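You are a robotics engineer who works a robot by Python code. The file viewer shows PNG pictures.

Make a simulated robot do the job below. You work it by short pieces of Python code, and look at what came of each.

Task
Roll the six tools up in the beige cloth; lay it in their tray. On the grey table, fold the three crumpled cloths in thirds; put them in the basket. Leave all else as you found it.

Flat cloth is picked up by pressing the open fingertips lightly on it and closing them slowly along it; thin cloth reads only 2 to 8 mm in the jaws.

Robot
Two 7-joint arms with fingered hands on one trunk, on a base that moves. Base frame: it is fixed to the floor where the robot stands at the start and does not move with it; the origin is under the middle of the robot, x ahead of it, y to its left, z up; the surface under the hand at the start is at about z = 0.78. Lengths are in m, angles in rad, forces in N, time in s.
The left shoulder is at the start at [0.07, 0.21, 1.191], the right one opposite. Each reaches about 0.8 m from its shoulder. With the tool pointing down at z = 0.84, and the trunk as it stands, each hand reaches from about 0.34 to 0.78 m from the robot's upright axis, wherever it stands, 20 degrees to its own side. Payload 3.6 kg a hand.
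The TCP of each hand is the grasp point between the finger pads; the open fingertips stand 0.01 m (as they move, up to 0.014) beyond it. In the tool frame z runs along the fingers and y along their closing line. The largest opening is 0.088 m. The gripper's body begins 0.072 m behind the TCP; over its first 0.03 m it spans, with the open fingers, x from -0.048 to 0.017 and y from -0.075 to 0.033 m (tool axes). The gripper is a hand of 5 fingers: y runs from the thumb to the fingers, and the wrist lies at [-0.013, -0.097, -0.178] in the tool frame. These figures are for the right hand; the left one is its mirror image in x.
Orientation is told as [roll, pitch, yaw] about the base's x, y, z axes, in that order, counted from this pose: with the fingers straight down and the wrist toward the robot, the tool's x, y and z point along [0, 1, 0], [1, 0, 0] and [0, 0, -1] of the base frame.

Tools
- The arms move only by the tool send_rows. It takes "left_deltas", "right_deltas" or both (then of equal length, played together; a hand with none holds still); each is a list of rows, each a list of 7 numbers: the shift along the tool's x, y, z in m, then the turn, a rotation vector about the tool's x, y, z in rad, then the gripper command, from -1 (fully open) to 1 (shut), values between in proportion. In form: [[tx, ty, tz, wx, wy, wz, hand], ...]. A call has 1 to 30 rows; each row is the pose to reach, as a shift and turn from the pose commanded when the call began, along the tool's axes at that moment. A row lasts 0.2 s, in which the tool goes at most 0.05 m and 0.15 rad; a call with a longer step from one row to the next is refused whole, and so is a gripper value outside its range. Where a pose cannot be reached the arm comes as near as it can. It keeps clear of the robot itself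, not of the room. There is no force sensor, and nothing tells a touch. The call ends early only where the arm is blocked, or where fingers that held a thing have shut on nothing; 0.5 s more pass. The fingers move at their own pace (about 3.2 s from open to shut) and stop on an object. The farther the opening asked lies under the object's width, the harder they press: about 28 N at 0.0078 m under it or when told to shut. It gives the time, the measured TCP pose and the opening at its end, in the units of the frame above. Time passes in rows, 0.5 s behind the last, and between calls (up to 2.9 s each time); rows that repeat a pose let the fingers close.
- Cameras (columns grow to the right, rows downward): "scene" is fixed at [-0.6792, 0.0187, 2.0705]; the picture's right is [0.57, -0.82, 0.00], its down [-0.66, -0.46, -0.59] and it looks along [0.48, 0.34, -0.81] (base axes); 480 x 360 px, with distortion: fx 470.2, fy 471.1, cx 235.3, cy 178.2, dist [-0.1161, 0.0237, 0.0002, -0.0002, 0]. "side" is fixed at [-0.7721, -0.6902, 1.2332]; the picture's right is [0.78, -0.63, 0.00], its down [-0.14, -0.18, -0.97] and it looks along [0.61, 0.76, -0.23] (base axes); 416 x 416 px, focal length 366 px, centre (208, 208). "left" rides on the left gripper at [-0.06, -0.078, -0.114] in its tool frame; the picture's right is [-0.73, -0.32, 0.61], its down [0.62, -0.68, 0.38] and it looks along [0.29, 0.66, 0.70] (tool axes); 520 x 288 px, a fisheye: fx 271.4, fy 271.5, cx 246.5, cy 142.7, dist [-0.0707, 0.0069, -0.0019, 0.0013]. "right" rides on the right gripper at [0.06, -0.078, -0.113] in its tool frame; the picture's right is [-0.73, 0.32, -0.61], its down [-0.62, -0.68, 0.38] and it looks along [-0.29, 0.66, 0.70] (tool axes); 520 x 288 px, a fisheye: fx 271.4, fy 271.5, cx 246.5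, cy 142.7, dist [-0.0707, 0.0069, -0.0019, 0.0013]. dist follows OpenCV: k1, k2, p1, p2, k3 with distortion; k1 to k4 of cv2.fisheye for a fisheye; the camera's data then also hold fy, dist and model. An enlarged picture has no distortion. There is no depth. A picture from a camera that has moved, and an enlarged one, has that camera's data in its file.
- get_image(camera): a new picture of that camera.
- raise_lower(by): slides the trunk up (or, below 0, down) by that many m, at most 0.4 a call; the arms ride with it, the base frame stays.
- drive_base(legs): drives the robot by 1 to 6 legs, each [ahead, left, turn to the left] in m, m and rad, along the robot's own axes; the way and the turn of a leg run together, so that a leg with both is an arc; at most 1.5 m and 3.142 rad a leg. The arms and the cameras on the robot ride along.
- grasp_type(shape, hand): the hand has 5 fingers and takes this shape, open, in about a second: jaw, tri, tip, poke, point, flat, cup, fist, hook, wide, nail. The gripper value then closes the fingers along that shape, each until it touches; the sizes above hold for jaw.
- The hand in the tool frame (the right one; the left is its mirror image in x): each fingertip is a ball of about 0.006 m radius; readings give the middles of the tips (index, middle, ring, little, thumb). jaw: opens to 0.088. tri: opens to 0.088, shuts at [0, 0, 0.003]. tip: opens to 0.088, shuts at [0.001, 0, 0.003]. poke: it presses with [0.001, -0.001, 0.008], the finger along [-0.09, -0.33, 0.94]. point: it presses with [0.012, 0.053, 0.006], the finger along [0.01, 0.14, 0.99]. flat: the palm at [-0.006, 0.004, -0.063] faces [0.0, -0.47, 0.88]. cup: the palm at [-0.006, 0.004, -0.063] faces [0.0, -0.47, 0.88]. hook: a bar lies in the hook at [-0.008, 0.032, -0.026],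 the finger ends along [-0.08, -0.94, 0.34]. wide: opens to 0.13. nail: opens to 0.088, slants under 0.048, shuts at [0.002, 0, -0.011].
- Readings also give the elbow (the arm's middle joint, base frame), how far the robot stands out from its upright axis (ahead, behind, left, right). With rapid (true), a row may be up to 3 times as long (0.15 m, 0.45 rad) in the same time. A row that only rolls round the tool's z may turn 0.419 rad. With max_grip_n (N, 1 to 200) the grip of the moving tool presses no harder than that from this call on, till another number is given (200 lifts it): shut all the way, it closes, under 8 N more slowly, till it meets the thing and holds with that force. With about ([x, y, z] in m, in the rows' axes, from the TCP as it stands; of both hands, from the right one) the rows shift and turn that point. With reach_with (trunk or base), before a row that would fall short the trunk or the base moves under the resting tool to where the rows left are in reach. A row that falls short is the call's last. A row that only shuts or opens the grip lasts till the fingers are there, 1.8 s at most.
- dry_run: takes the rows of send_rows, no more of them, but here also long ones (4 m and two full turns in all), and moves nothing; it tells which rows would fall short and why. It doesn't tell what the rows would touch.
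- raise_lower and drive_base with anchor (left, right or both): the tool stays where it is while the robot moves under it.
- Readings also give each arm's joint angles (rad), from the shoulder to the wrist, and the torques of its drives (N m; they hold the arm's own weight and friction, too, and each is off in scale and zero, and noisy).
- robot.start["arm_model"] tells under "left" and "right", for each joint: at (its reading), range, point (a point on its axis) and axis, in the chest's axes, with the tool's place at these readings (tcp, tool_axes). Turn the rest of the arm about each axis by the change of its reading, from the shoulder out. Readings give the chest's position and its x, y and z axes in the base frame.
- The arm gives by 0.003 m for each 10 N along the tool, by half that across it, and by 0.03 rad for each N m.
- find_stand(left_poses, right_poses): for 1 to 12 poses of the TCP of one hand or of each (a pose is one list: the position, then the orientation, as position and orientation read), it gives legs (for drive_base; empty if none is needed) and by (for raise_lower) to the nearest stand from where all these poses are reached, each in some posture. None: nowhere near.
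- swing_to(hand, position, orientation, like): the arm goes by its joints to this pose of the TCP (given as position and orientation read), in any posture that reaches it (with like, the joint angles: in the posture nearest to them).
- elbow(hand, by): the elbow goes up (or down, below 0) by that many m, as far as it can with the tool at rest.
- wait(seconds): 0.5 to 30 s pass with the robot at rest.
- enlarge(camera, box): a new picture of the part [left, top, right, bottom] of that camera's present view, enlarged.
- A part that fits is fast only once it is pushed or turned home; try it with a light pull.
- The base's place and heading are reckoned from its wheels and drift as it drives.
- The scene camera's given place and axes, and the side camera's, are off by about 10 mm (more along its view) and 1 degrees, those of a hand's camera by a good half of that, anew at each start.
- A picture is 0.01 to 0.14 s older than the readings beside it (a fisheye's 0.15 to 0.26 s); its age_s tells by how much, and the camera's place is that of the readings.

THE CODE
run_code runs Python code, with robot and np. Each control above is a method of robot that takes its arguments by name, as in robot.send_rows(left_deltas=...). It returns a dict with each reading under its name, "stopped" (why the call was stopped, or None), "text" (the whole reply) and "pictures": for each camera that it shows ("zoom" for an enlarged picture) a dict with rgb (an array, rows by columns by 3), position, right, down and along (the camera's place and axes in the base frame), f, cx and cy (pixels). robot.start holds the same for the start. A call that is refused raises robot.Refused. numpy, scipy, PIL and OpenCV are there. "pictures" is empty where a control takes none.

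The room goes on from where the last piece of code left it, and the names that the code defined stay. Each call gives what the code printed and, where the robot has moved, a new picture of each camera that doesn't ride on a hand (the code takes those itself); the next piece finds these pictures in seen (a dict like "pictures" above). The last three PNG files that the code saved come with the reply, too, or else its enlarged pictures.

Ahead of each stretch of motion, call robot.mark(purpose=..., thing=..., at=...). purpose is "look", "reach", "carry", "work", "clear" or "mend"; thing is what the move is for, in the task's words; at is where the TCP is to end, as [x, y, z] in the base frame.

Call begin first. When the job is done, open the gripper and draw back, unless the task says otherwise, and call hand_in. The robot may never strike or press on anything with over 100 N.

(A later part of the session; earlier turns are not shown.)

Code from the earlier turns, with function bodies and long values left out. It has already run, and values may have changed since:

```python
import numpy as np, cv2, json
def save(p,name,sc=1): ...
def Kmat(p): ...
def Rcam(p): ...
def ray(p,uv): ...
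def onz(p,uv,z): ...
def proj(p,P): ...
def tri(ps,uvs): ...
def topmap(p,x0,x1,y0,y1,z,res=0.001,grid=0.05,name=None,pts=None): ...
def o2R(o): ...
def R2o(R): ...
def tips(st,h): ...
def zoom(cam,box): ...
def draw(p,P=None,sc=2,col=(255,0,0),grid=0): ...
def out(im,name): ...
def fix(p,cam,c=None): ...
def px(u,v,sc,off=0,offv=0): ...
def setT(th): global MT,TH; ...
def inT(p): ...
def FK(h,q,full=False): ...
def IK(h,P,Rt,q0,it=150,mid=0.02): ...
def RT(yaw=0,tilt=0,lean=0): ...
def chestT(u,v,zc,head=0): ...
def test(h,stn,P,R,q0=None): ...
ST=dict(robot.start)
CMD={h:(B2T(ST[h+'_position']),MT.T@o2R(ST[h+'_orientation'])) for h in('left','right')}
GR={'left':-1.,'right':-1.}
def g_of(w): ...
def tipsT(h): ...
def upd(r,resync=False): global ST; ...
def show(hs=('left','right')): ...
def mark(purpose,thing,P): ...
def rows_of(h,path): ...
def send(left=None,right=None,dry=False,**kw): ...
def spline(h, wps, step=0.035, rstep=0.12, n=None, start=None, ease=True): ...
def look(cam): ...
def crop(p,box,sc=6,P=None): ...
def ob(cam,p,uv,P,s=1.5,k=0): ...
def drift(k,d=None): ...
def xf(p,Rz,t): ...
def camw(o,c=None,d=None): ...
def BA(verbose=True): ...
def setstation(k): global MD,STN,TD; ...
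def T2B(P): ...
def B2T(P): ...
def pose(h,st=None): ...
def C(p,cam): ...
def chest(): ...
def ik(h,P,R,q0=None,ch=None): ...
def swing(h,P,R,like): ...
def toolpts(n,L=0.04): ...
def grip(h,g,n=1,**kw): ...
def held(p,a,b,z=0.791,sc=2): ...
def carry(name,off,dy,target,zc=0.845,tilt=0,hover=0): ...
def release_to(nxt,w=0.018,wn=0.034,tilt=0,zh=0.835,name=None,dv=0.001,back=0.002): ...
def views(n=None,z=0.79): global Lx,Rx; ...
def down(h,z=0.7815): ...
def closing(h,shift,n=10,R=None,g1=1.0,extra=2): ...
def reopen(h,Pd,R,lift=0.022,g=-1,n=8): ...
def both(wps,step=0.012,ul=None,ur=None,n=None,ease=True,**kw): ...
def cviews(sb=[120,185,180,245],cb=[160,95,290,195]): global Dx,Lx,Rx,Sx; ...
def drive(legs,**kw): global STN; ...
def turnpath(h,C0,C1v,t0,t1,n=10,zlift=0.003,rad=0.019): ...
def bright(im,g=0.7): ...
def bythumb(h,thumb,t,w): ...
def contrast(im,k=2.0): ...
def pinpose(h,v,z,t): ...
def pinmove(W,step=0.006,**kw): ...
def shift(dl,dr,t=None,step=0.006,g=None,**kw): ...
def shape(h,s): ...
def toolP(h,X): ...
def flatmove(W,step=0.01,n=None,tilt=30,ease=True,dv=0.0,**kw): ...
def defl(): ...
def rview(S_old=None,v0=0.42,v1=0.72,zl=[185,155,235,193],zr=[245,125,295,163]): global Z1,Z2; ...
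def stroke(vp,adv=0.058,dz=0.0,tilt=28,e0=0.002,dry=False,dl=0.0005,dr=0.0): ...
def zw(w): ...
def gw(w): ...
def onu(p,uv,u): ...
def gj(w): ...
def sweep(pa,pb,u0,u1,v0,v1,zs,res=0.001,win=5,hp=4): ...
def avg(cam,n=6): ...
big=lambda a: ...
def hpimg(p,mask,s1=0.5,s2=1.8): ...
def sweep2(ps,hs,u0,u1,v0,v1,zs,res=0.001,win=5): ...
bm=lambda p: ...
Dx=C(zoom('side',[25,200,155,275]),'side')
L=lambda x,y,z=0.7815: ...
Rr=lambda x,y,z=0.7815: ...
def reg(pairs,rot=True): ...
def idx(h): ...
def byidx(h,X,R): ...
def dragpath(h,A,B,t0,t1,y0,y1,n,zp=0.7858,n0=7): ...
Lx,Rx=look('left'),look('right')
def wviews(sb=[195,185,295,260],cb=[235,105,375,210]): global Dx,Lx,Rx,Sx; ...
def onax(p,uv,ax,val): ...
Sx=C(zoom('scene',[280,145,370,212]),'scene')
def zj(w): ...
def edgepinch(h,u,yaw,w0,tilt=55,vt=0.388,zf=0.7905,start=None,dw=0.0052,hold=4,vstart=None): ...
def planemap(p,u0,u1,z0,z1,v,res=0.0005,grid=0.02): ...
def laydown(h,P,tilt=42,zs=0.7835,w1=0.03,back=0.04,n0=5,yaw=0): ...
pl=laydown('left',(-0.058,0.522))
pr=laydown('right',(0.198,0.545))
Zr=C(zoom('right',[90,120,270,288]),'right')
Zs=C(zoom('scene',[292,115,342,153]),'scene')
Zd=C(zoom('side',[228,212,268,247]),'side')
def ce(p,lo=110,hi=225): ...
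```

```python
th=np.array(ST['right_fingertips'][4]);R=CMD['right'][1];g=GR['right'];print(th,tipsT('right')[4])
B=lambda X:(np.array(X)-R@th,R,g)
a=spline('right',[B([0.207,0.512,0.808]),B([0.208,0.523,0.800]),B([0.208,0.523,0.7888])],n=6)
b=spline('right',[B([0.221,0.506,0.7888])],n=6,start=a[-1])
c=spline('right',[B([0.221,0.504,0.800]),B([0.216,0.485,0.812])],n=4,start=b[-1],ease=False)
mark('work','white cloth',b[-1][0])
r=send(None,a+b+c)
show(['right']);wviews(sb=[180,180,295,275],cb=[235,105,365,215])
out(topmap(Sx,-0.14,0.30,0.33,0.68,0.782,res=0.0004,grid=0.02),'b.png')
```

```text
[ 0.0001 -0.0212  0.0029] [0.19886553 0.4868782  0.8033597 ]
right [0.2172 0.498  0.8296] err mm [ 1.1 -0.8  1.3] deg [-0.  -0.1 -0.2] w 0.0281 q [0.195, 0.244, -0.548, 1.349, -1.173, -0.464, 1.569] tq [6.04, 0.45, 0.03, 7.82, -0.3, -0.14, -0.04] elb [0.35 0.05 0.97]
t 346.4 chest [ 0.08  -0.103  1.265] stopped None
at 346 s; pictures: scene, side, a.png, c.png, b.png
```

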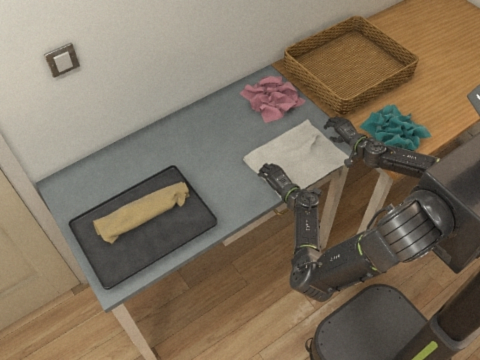

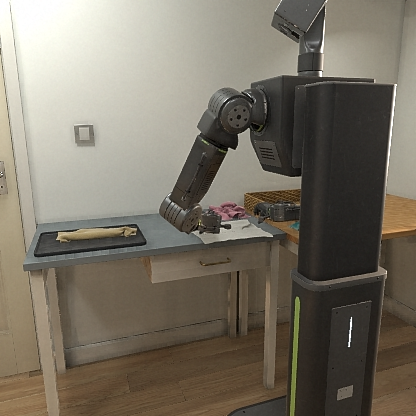

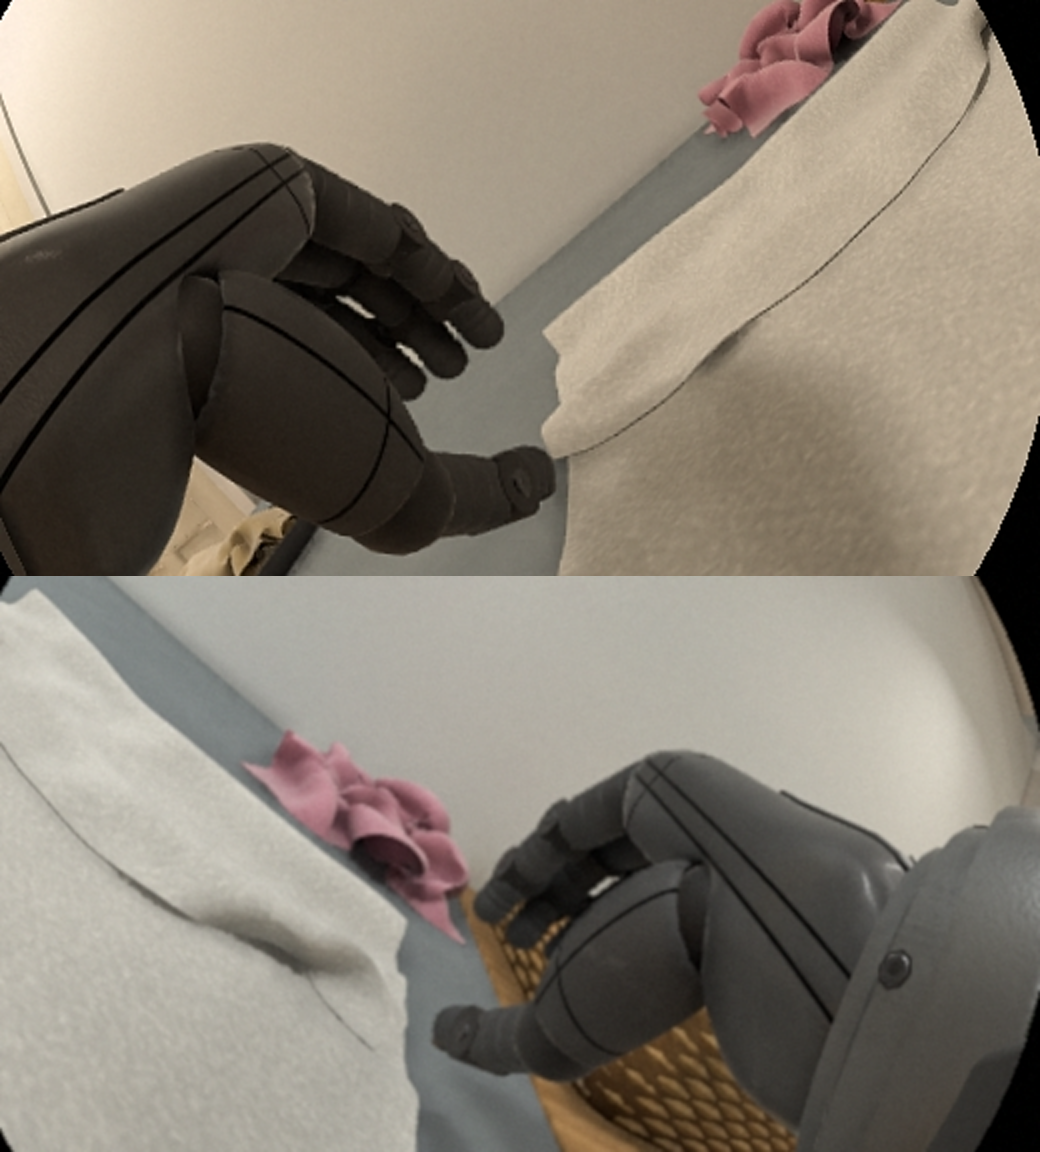

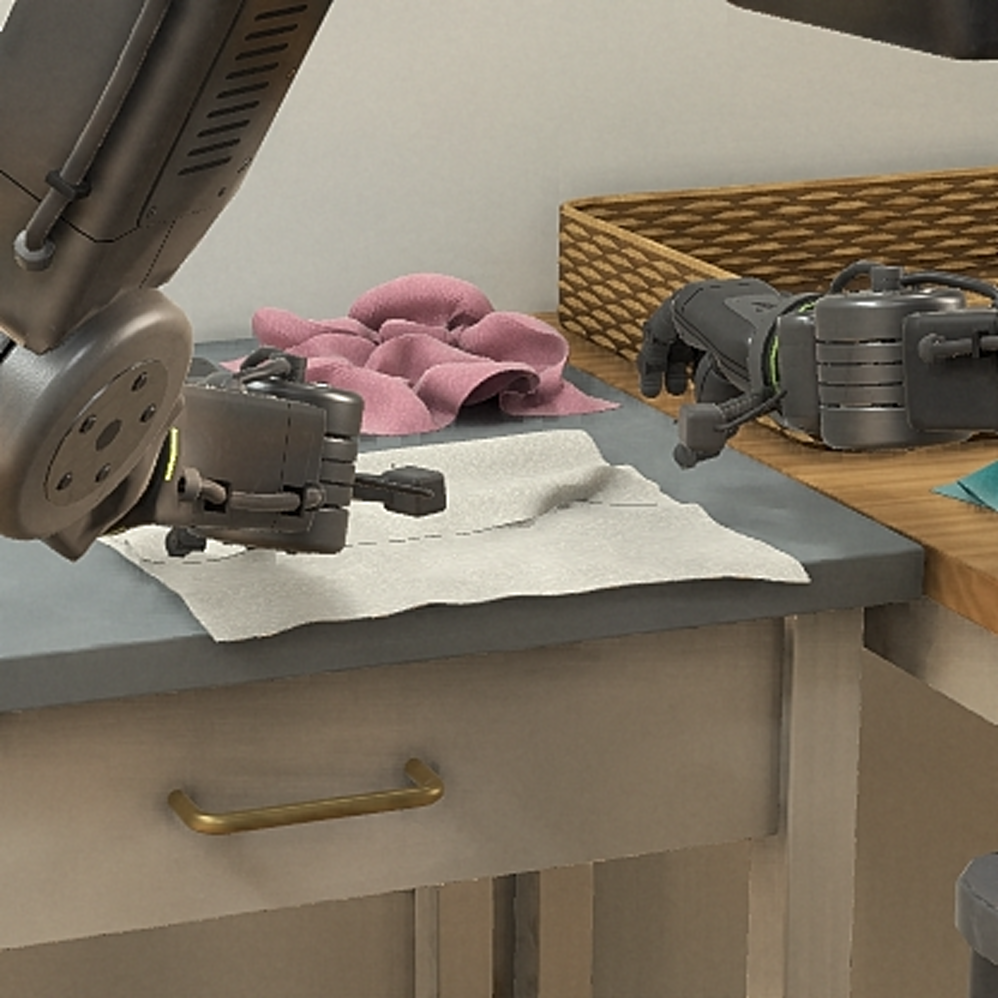

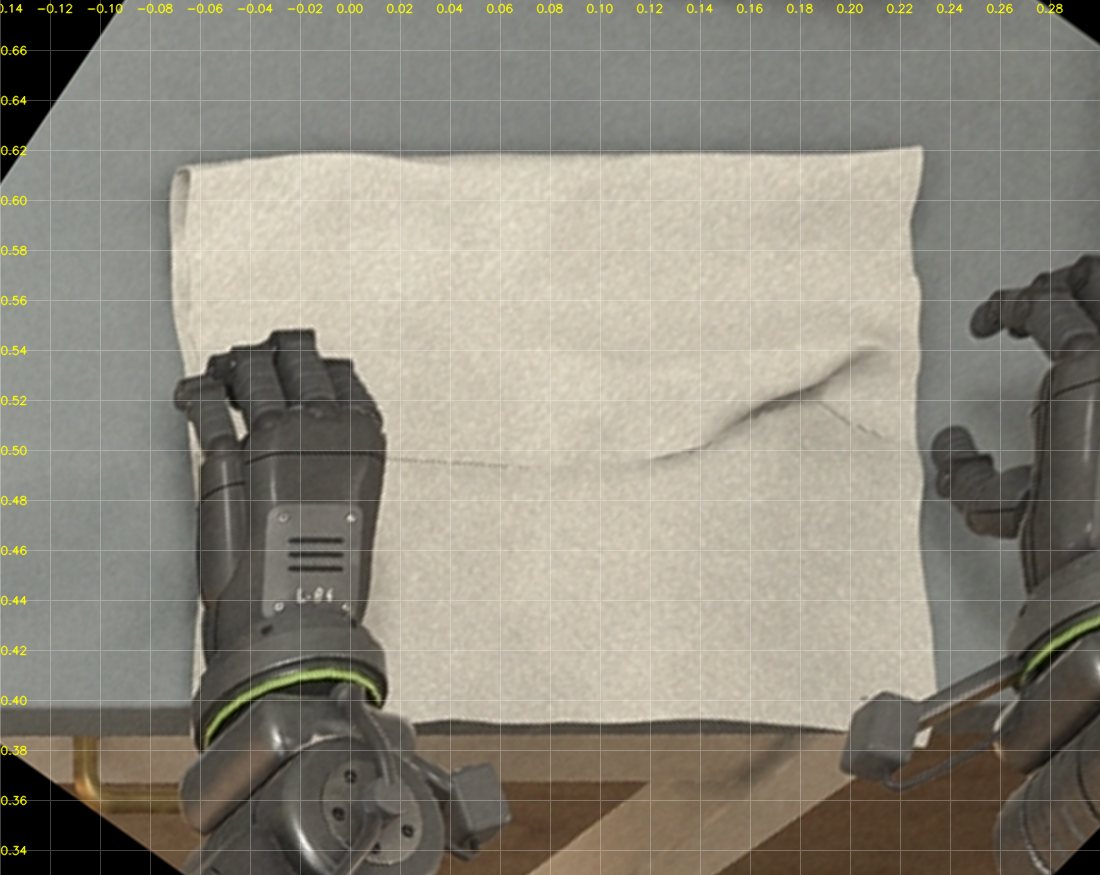

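```python
a=spline('right',[B([0.207,0.514,0.803]),B([0.206,0.521,0.796]),B([0.206,0.521,0.7862])],n=6)
b=spline('right',[B([0.219,0.507,0.7862])],n=6,start=a[-1])
c=spline('right',[B([0.219,0.505,0.800]),B([0.216,0.485,0.812])],n=4,start=b[-1],ease=False)
r=send(None,a+b+c)
show(['right']);wviews(sb=[180,180,295,275],cb=[235,105,365,215])
out(topmap(Sx,-0.14,0.30,0.33,0.68,0.782,res=0.0004,grid=0.02),'b.png')
```

```text
right [0.2173 0.4979 0.8295] err mm [ 1.2 -0.9  1.2] deg [-0.  -0.1 -0.2] w 0.03 q [0.188, 0.234, -0.531, 1.349, -1.178, -0.452, 1.559] tq [6.13, -0.25, -0.28, 7.86, -0.44, -0.14, 0.01] elb [0.35 0.05 0.97]
t 350.1 chest [ 0.08  -0.103  1.265] stopped None
at 350 s; pictures: scene, side, a.png, c.png, b.png
```

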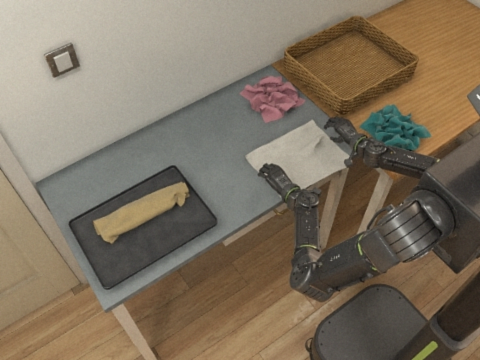

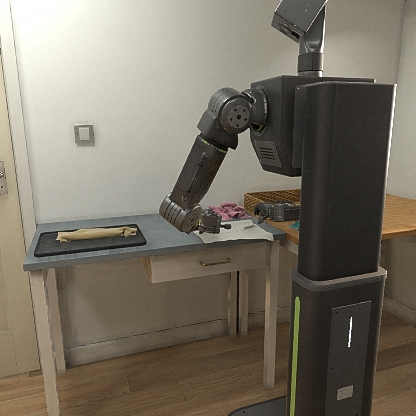

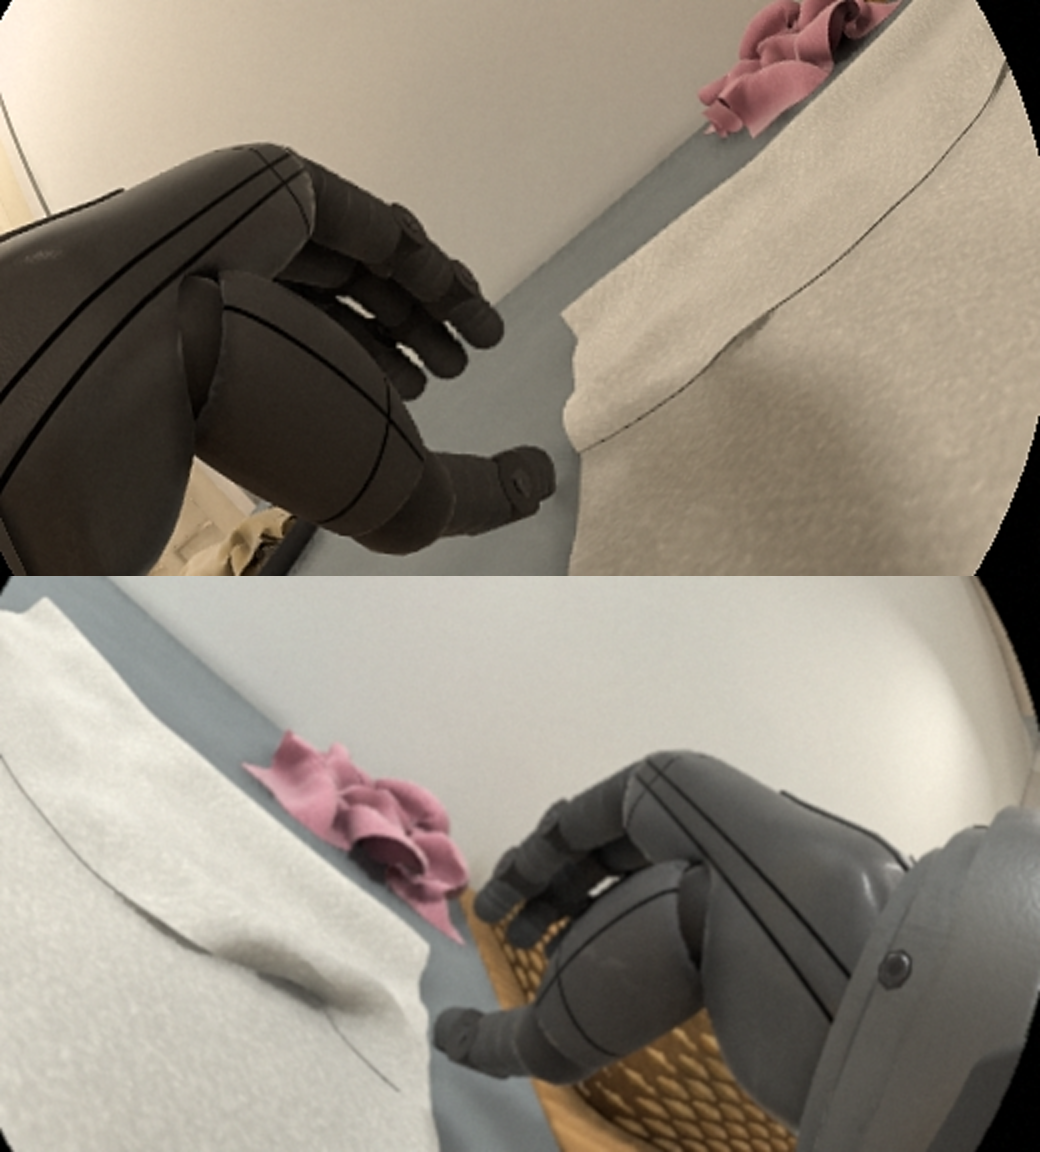

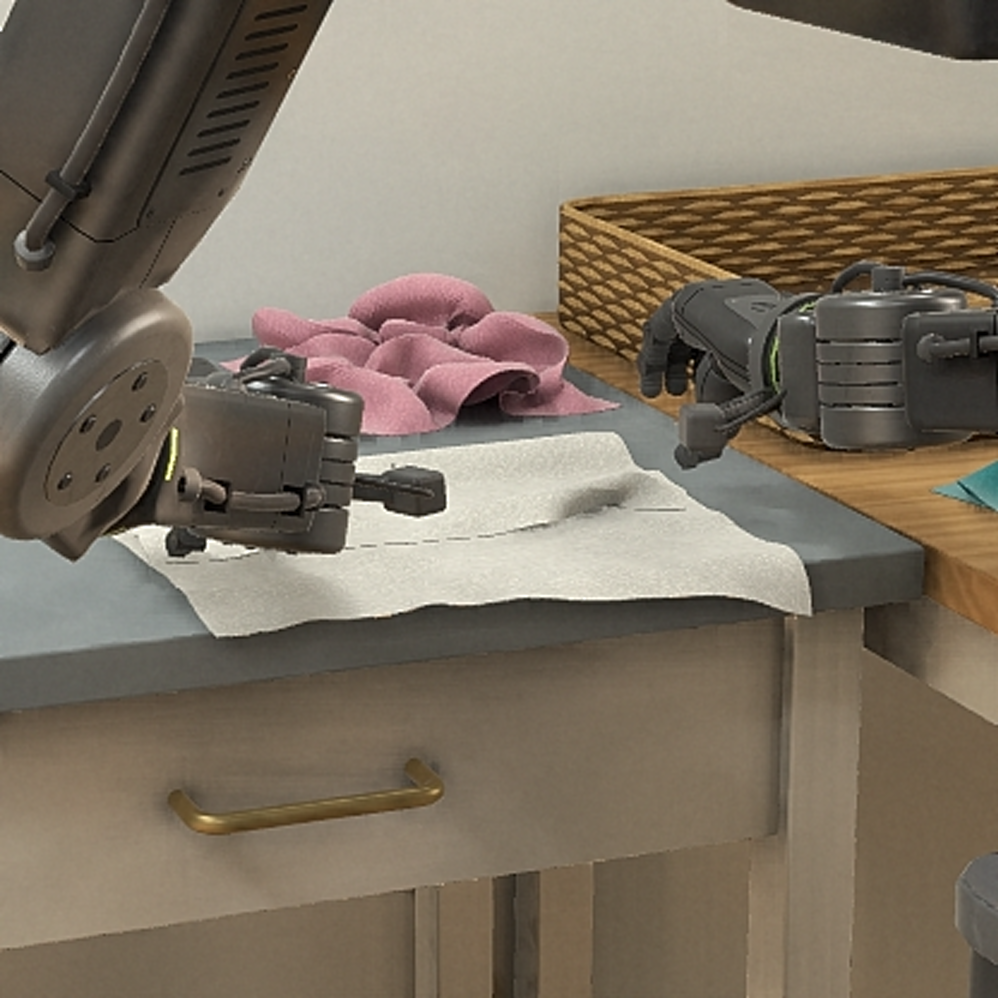

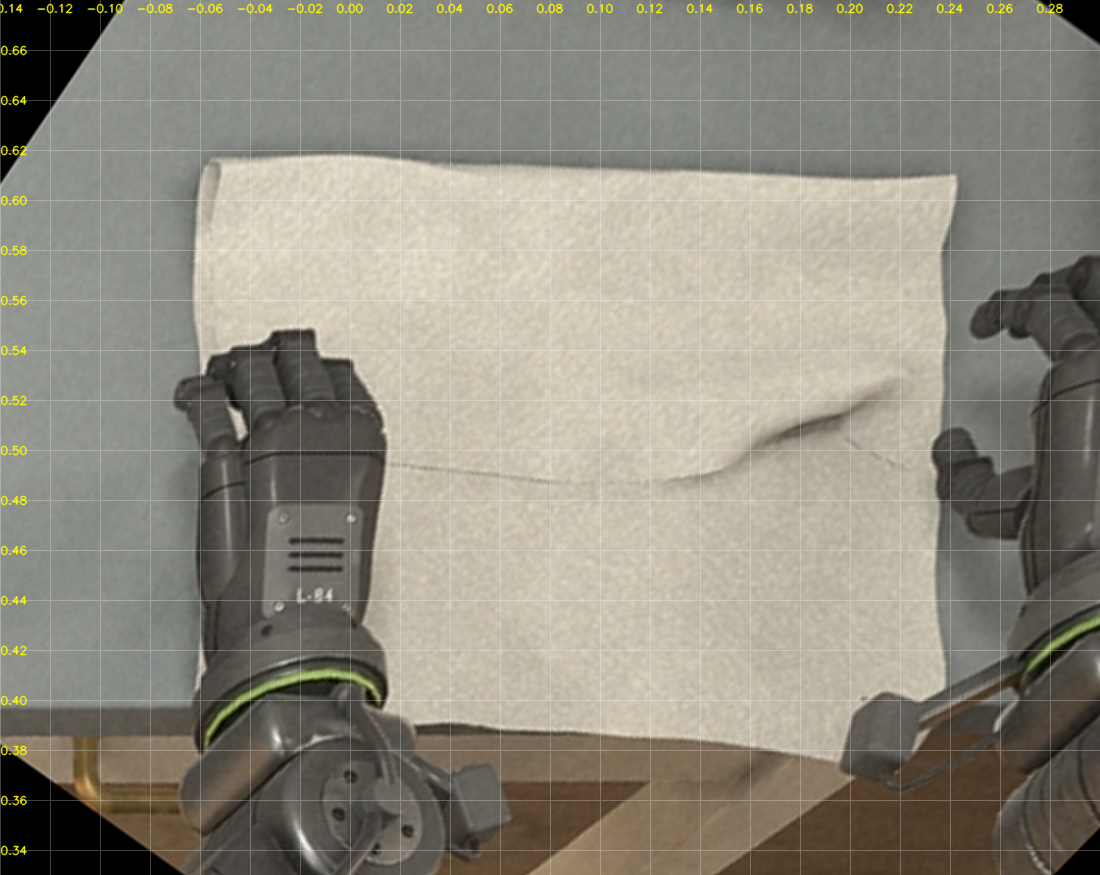

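```python
def idxw(h,w): return np.array([0.005 if h=='right' else -0.005,w/2+0.006,0.003])
def atidx(h,X,R,w): return (np.array(X,float)-R@idxw(h,w),R,gj(w))
R55=RT(0,55);w=0.05
pl=spline('left',[([-0.048,0.41,0.823],RT(0,50),gj(0.04)),atidx('left',[-0.042,0.405,0.825],R55,w),atidx('left',[-0.042,0.416,0.797],R55,w),atidx('left',[-0.042,0.416,0.7845],R55,w)],n=12)
pl+=spline('left',[atidx('left',[-0.042,0.4035,0.7845],R55,w)],n=4,start=pl[-1])
pr=spline('right',[([0.22,0.41,0.826],RT(0,50),gj(0.04)),atidx('right',[0.217,0.392,0.825],R55,w),atidx('right',[0.217,0.394,0.797],R55,w),atidx('right',[0.217,0.4035,0.7900],R55,w)],n=16)
for p in (pl,pr): print([(x[0]+x[1]@np.array([0,-(1-x[2])*0.022-0.006,0.002]))[1:].round(3).tolist() for x in p])
t=send(pl,pr,dry=True);print(t[:100])
```

```text
[[0.459, 0.804], [0.447, 0.804], [0.432, 0.804], [0.418, 0.804], [0.405, 0.803], [0.392, 0.801], [0.377, 0.791], [0.369, 0.776], [0.373, 0.764], [0.379, 0.75], [0.38, 0.739], [0.38, 0.734], [0.378, 0.734], [0.373, 0.734], [0.369, 0.734], [0.367, 0.734]]
[[0.48, 0.813], [0.47, 0.812], [0.457, 0.811], [0.444, 0.81], [0.431, 0.809], [0.419, 0.808], [0.408, 0.806], [0.396, 0.805], [0.384, 0.801], [0.37, 0.794], [0.359, 0.784], [0.356, 0.773], [0.356, 0.761], [0.357, 0.748], [0.363, 0.742], [0.367, 0.74]]
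every row is in reach
left fingertips at the last pose, as now bent (base frame): [[0.1, 0.388, 0.77
at 350 s; pictures: scene, side
```

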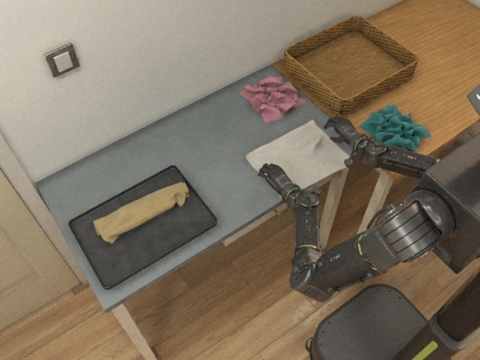

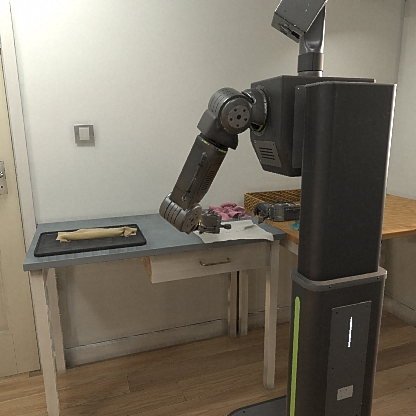

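```python
mark('reach','white cloth',pl[-1][0])
r=send(pl,pr)
show();wviews(sb=[180,180,295,275],cb=[235,105,375,220])
out(topmap(Sx,-0.14,0.30,0.33,0.68,0.782,res=0.0004,grid=0.02),'b.png')
print(tipsT('left').round(4),tipsT('right').round(4))
```

```text
left [-0.0467  0.3813  0.7627] err mm [ 0.3 -2.   1.9] deg [-0.2  0.1 -0.2] w 0.0496 q [0.154, 0.374, -1.063, 1.18, -1.689, -1.014, 2.34] tq [3.33, 2.36, 0.61, 3.45, -0.12, -0.09, -0.11] elb [-0.22  0.02  0.98]
right [0.2234 0.3822 0.7677] err mm [ 1.4 -1.1  1.4] deg [-0.1 -0.1  0.2] w 0.0488 q [0.007, 0.33, -0.766, 1.225, -1.93, -0.85, 2.391] tq [3.81, 0.25, -0.15, 6.72, -0.36, -0.52, -0.07] elb [ 0.37 -0.01  0.97]
t 353.9 chest [ 0.08  -0.104  1.265] stopped None
[[-0.0424  0.4014  0.7878]
 [-0.0554  0.4017  0.7869]
 [-0.0698  0.3995  0.788 ]
 [-0.0828  0.3922  0.7958]
 [-0.0472  0.3647  0.7364]] [[0.2187 0.4024 0.7912]
 [0.2334 0.4038 0.7909]
 [0.2471 0.4005 0.7932]
 [0.2596 0.3931 0.8012]
 [0.2235 0.3651 0.7403]]
at 354 s; pictures: scene, side, a.png, c.png, b.png
```

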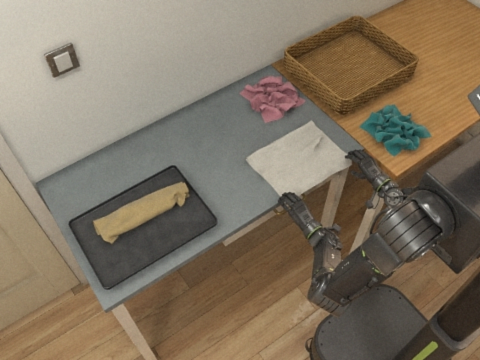

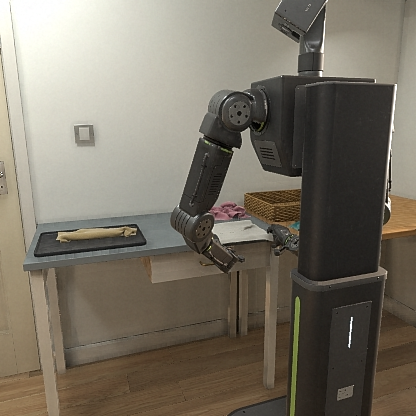

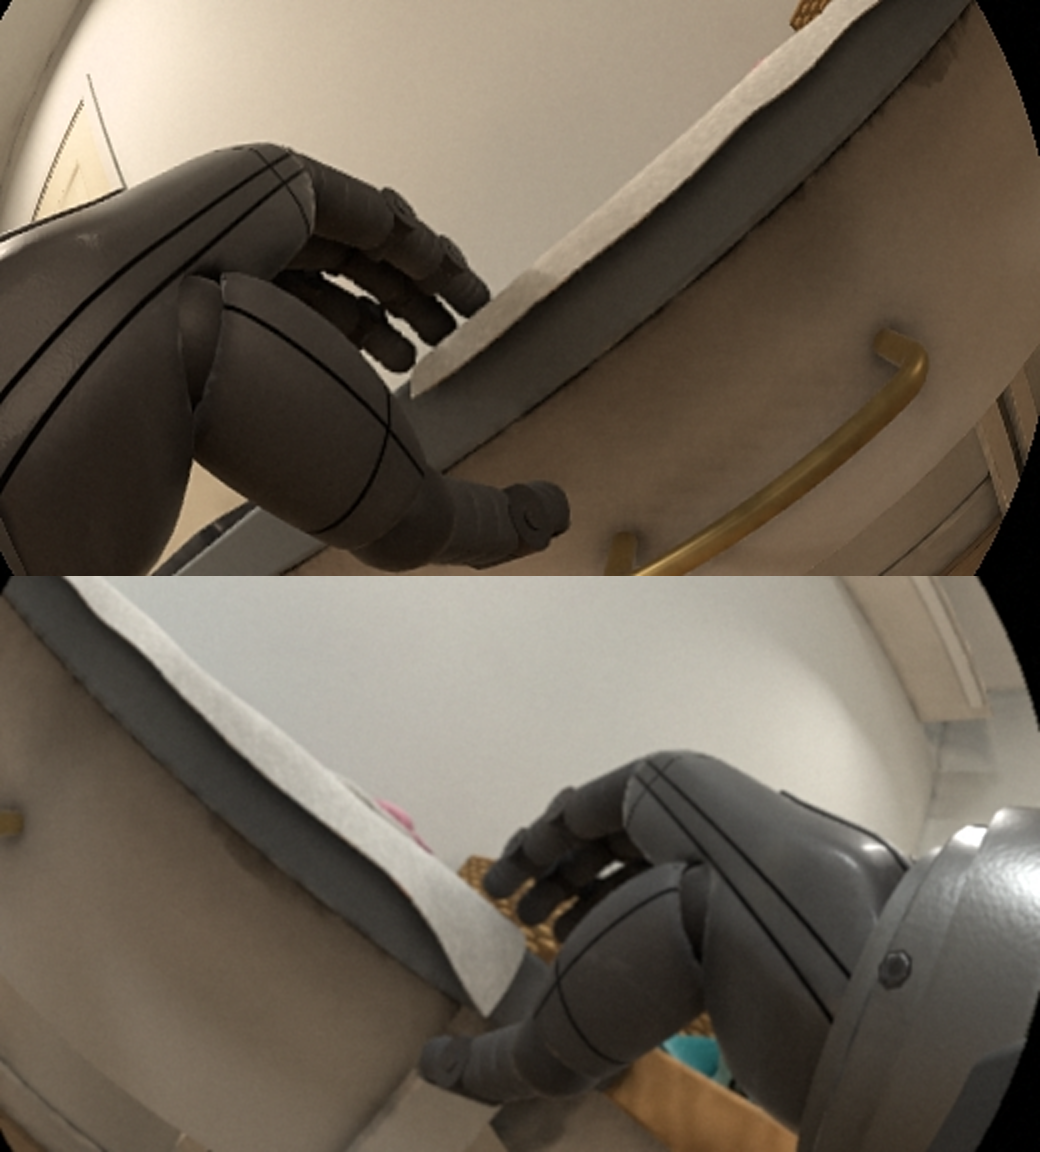

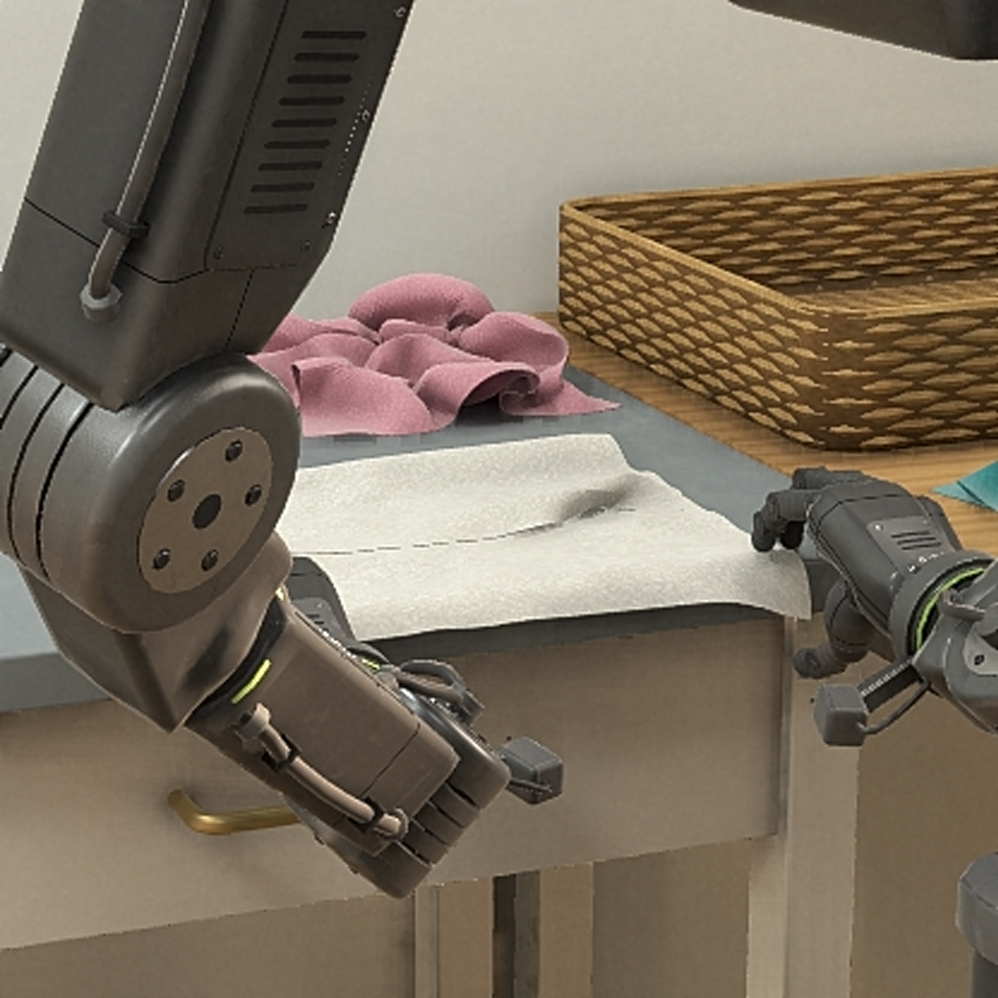

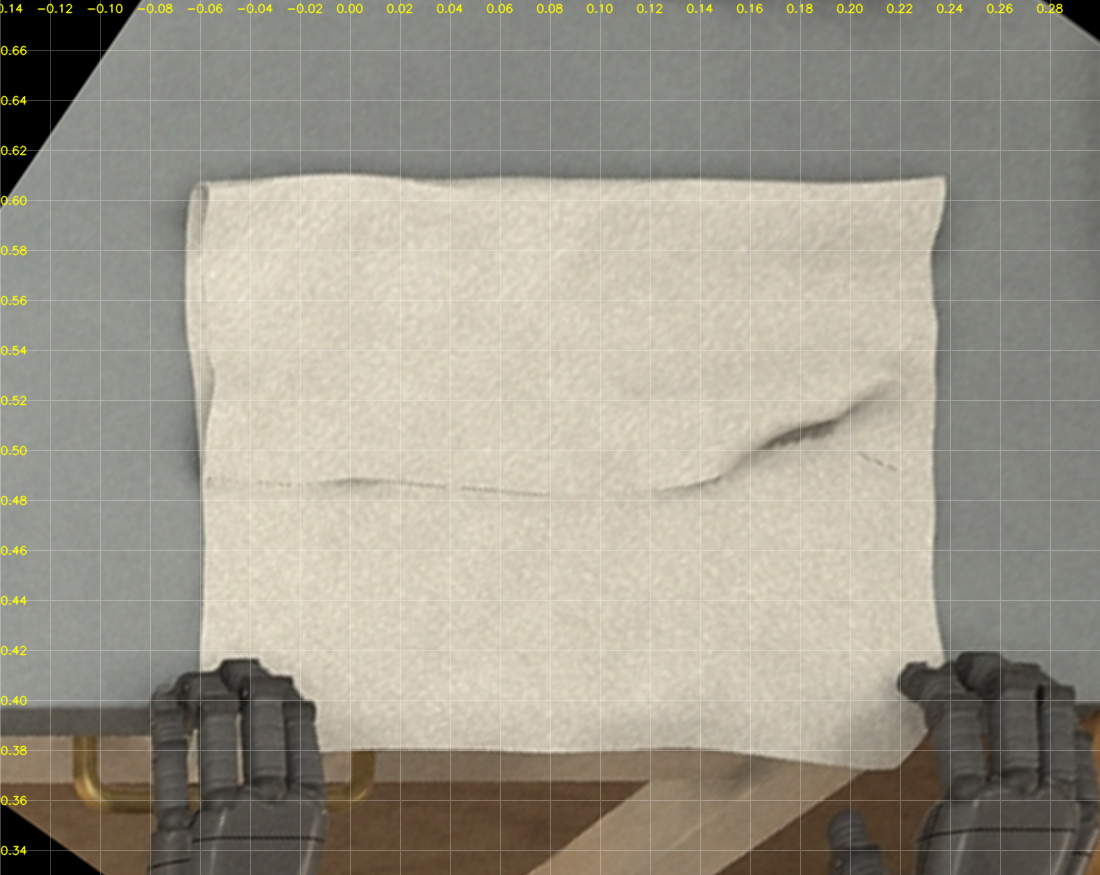

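```python
import inspect
show()
wviews()
```

```text
left [-0.0467  0.3813  0.7627] err mm [ 0.3 -2.   1.9] deg [-0.2  0.1 -0.2] w 0.0496 q [0.154, 0.374, -1.063, 1.18, -1.689, -1.014, 2.34] tq [3.33, 2.36, 0.61, 3.45, -0.12, -0.09, -0.11] elb [-0.22  0.02  0.98]
right [0.2234 0.3822 0.7677] err mm [ 1.4 -1.1  1.4] deg [-0.1 -0.1  0.2] w 0.0488 q [0.007, 0.33, -0.766, 1.225, -1.93, -0.85, 2.391] tq [3.81, 0.25, -0.15, 6.72, -0.36, -0.52, -0.07] elb [ 0.37 -0.01  0.97]
t 353.9 chest [ 0.08  -0.104  1.265] stopped None
at 354 s; pictures: a.png, b.png, c.png
```

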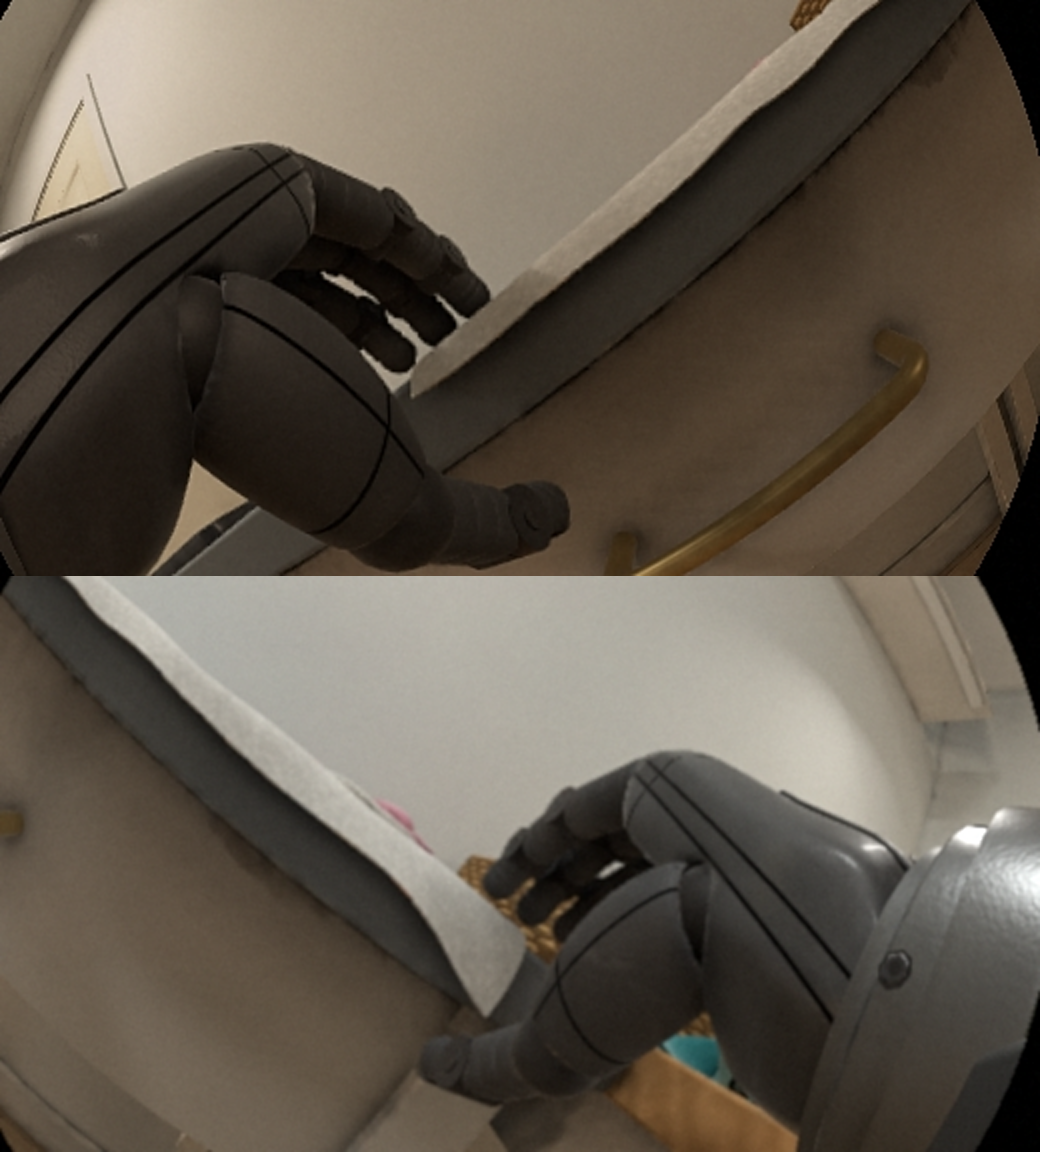

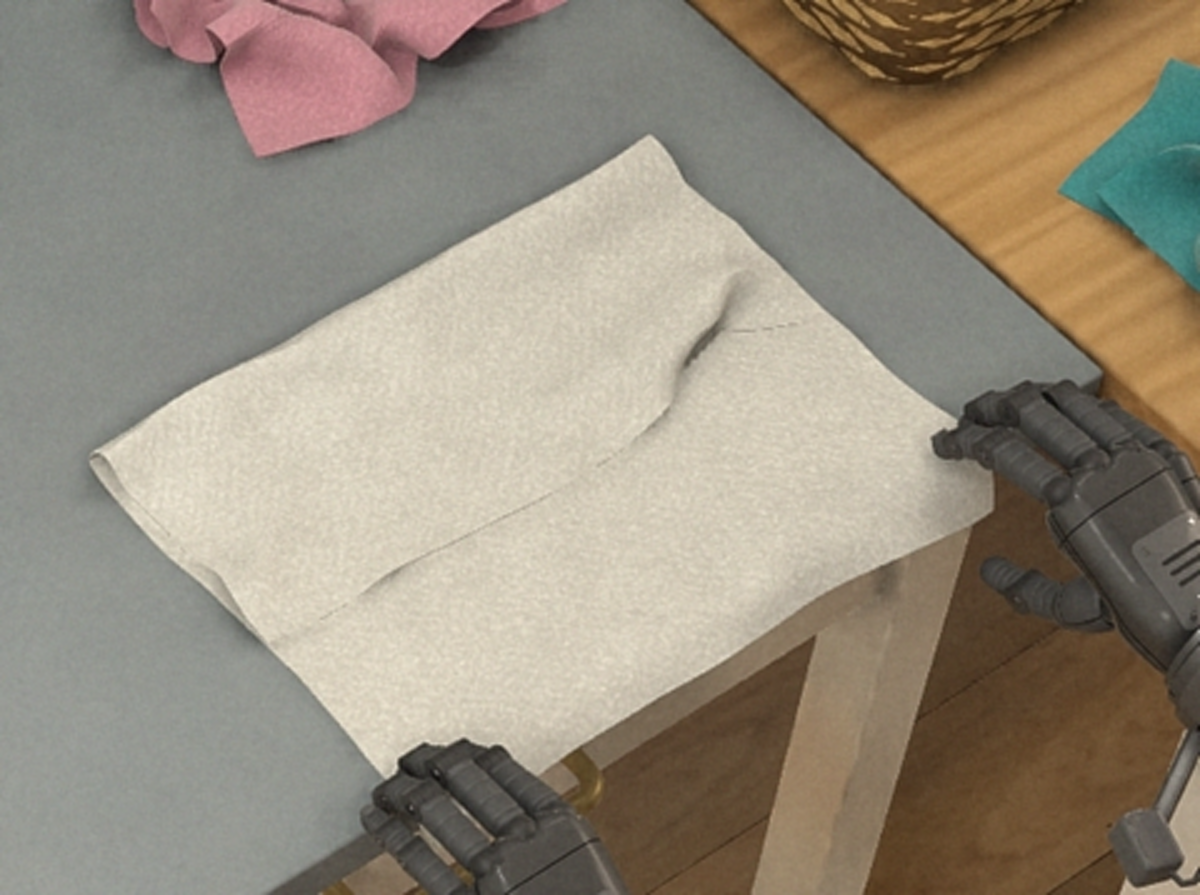

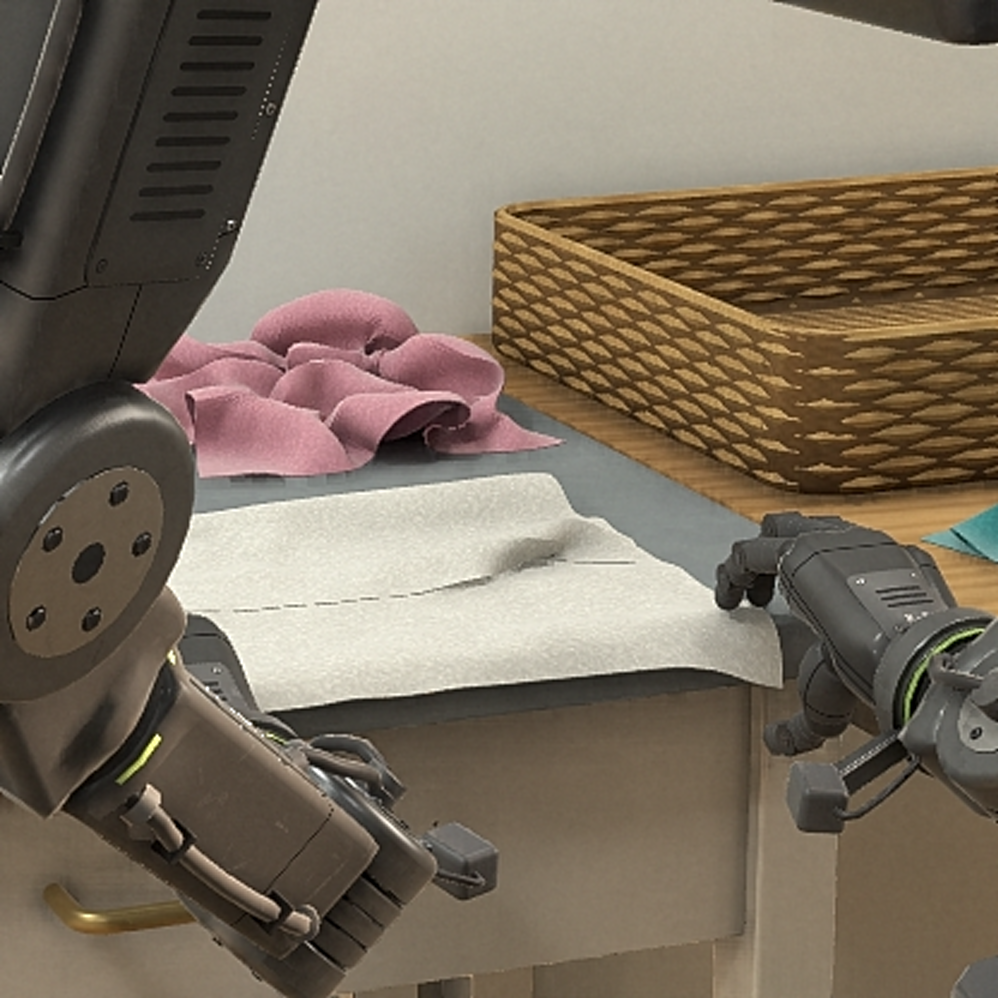

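```python
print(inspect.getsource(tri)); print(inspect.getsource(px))
print(tri([(Rx,px(490,1015-576,2)),(Sx,px(992,512,2.5)),(Dx,px(781,688,2.4))]))
print(tri([(Rx,px(490,1015-576,2)),(Sx,px(992,512,2.5))]))
print(tipsT('right').round(4));print(tipsT('left').round(4))
for uv in [(470,990),(440,950),(425,915),(400,880),(360,848),(300,803)]:
    print(uv,[onax(Rx,px(uv[0],uv[1]-576,2),1,v).round(4).tolist() for v in (0.372,0.378,0.384)])
```

```text
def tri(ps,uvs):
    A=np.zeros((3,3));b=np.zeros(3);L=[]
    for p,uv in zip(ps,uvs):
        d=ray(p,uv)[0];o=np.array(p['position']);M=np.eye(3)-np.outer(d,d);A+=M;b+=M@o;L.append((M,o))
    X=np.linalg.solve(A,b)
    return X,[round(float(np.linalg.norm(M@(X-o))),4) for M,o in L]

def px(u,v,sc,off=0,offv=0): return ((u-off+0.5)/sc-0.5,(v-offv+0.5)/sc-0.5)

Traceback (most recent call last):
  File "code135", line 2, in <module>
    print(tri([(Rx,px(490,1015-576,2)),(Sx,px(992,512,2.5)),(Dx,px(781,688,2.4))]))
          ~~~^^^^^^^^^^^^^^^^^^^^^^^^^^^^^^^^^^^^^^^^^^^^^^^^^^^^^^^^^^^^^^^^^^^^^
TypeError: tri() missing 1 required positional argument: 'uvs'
at 354 s; pictures: none, as the robot has not moved
```

```python
print(tri([Rx,Sx,Dx],[px(490,1015-576,2),px(992,512,2.5),px(781,688,2.4)]))
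print(tri([Rx,Sx],[px(490,1015-576,2),px(992,512,2.5)]))
print(tipsT('right').round(4));print(tipsT('left').round(4))
for uv in [(470,990),(440,950),(425,915),(400,880),(360,848),(300,803)]:
    print(uv,[np.ravel(onax(Rx,px(uv[0],uv[1]-576,2),1,v)).round(4).tolist() for v in (0.372,0.378,0.384)])
```

```text
(array([0.23456034, 0.38391885, 0.75602877]), [0.0003, 0.0002, 0.0003])
(array([0.23445541, 0.38391279, 0.75621411]), [0.0002, 0.0002])
[[0.2187 0.4024 0.7912]
 [0.2334 0.4038 0.7909]
 [0.2471 0.4005 0.7932]
 [0.2596 0.3931 0.8012]
 [0.2235 0.3651 0.7403]]
[[-0.0424  0.4014  0.7878]
 [-0.0554  0.4017  0.7869]
 [-0.0698  0.3995  0.788 ]
 [-0.0828  0.3922  0.7958]
 [-0.0472  0.3647  0.7364]]
(470, 990) [[0.2193, 0.372, 0.76], [0.2219, 0.378, 0.7595], [0.2245, 0.384, 0.759]]
(440, 950) [[0.2058, 0.372, 0.7639], [0.2078, 0.378, 0.7636], [0.2098, 0.384, 0.7633]]
(425, 915) [[0.197, 0.372, 0.7687], [0.1986, 0.378, 0.7686], [0.2002, 0.384, 0.7686]]
(400, 880) [[0.1864, 0.372, 0.7718], [0.1875, 0.378, 0.7718], [0.1886, 0.384, 0.7719]]
(360, 848) [[0.1736, 0.372, 0.7717], [0.1741, 0.378, 0.7718], [0.1747, 0.384, 0.7719]]
(300, 803) [[0.1549, 0.372, 0.7709], [0.1546, 0.378, 0.7709], [0.1543, 0.384, 0.7709]]
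at 354 s; pictures: none, as the robot has not moved
```

```python
def edgepinch(h,u,yaw,w0,tilt=55,vt=0.388,zf=0.7905,start=None,dw=0.0052,hold=4,dv=0.0,wend=0.0):
    R=RT(yaw,tilt);c,s=np.cos(np.radians(tilt)),np.sin(np.radians(tilt))
    P0=CMD[h][0] if start is None else start[0]
    th0=P0+R@np.array([0,-w0/2-0.006,0.001]);p=[]
    ws=list(np.arange(w0,0,-dw))+[0.0]
    for w in ws:
        f=np.clip((w0-w)/max(w0-0.036,1e-3),0,1);f=f*f*(3-2*f)
        z=zf-(w+0.012)*s-0.003*np.clip((0.012-w)/0.012,0,1)
        v=th0[1]+(vt-th0[1])*f-0.002*np.clip((0.012-w)/0.012,0,1)-dv*np.clip((0.022-w)/0.016,0,1)
        T=np.array([th0[0]+(u-th0[0])*f,v,z])
        p.append((T-R@np.array([0,-w/2-0.006,0.002]),R,gj(w)))
    return p+[p[-1]]*hold
pl=edgepinch('left',-0.046,0,0.05,vt=0.3895);pr=edgepinch('right',0.221,0,0.05,vt=0.390,dv=0.006)
print(pl[-1][0],pr[-1][0],send(pl,pr,dry=True)[:100])
mark('reach','white cloth',pr[-1][0])
send(pl,pr,max_grip_n=12);show();wviews(sb=[180,180,295,275],cb=[235,105,375,220])
```

```text
[-0.046       0.38930315  0.78373224] [0.221      0.38380315 0.78373224] every row is in reach
left fingertips at the last pose, as now bent (base frame): [[0.105, 0.399, 0.
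left [-0.0449  0.3859  0.7879] err mm [ 1.1 -3.4  4.2] deg [ 0.   0.1 -0.1] w 0.0 q [0.138, 0.412, -1.03, 1.307, -1.639, -0.977, 2.239] tq [3.04, 3.65, 1.21, 2.16, 0.34, -0.04, -0.16] elb [-0.23  0.02  0.98]
right [0.2211 0.3819 0.7855] err mm [ 0.1 -1.9  1.8] deg [-0.1 -0.1  0.2] w 0.0 q [-0.023, 0.347, -0.74, 1.325, -1.887, -0.812, 2.311] tq [3.62, 1.31, 0.75, 5.88, -0.27, -0.94, -0.15] elb [ 0.38 -0.02  0.97]
t 357.4 chest [ 0.08  -0.105  1.265] stopped None
at 357 s; pictures: scene, side, a.png, b.png, c.png
```

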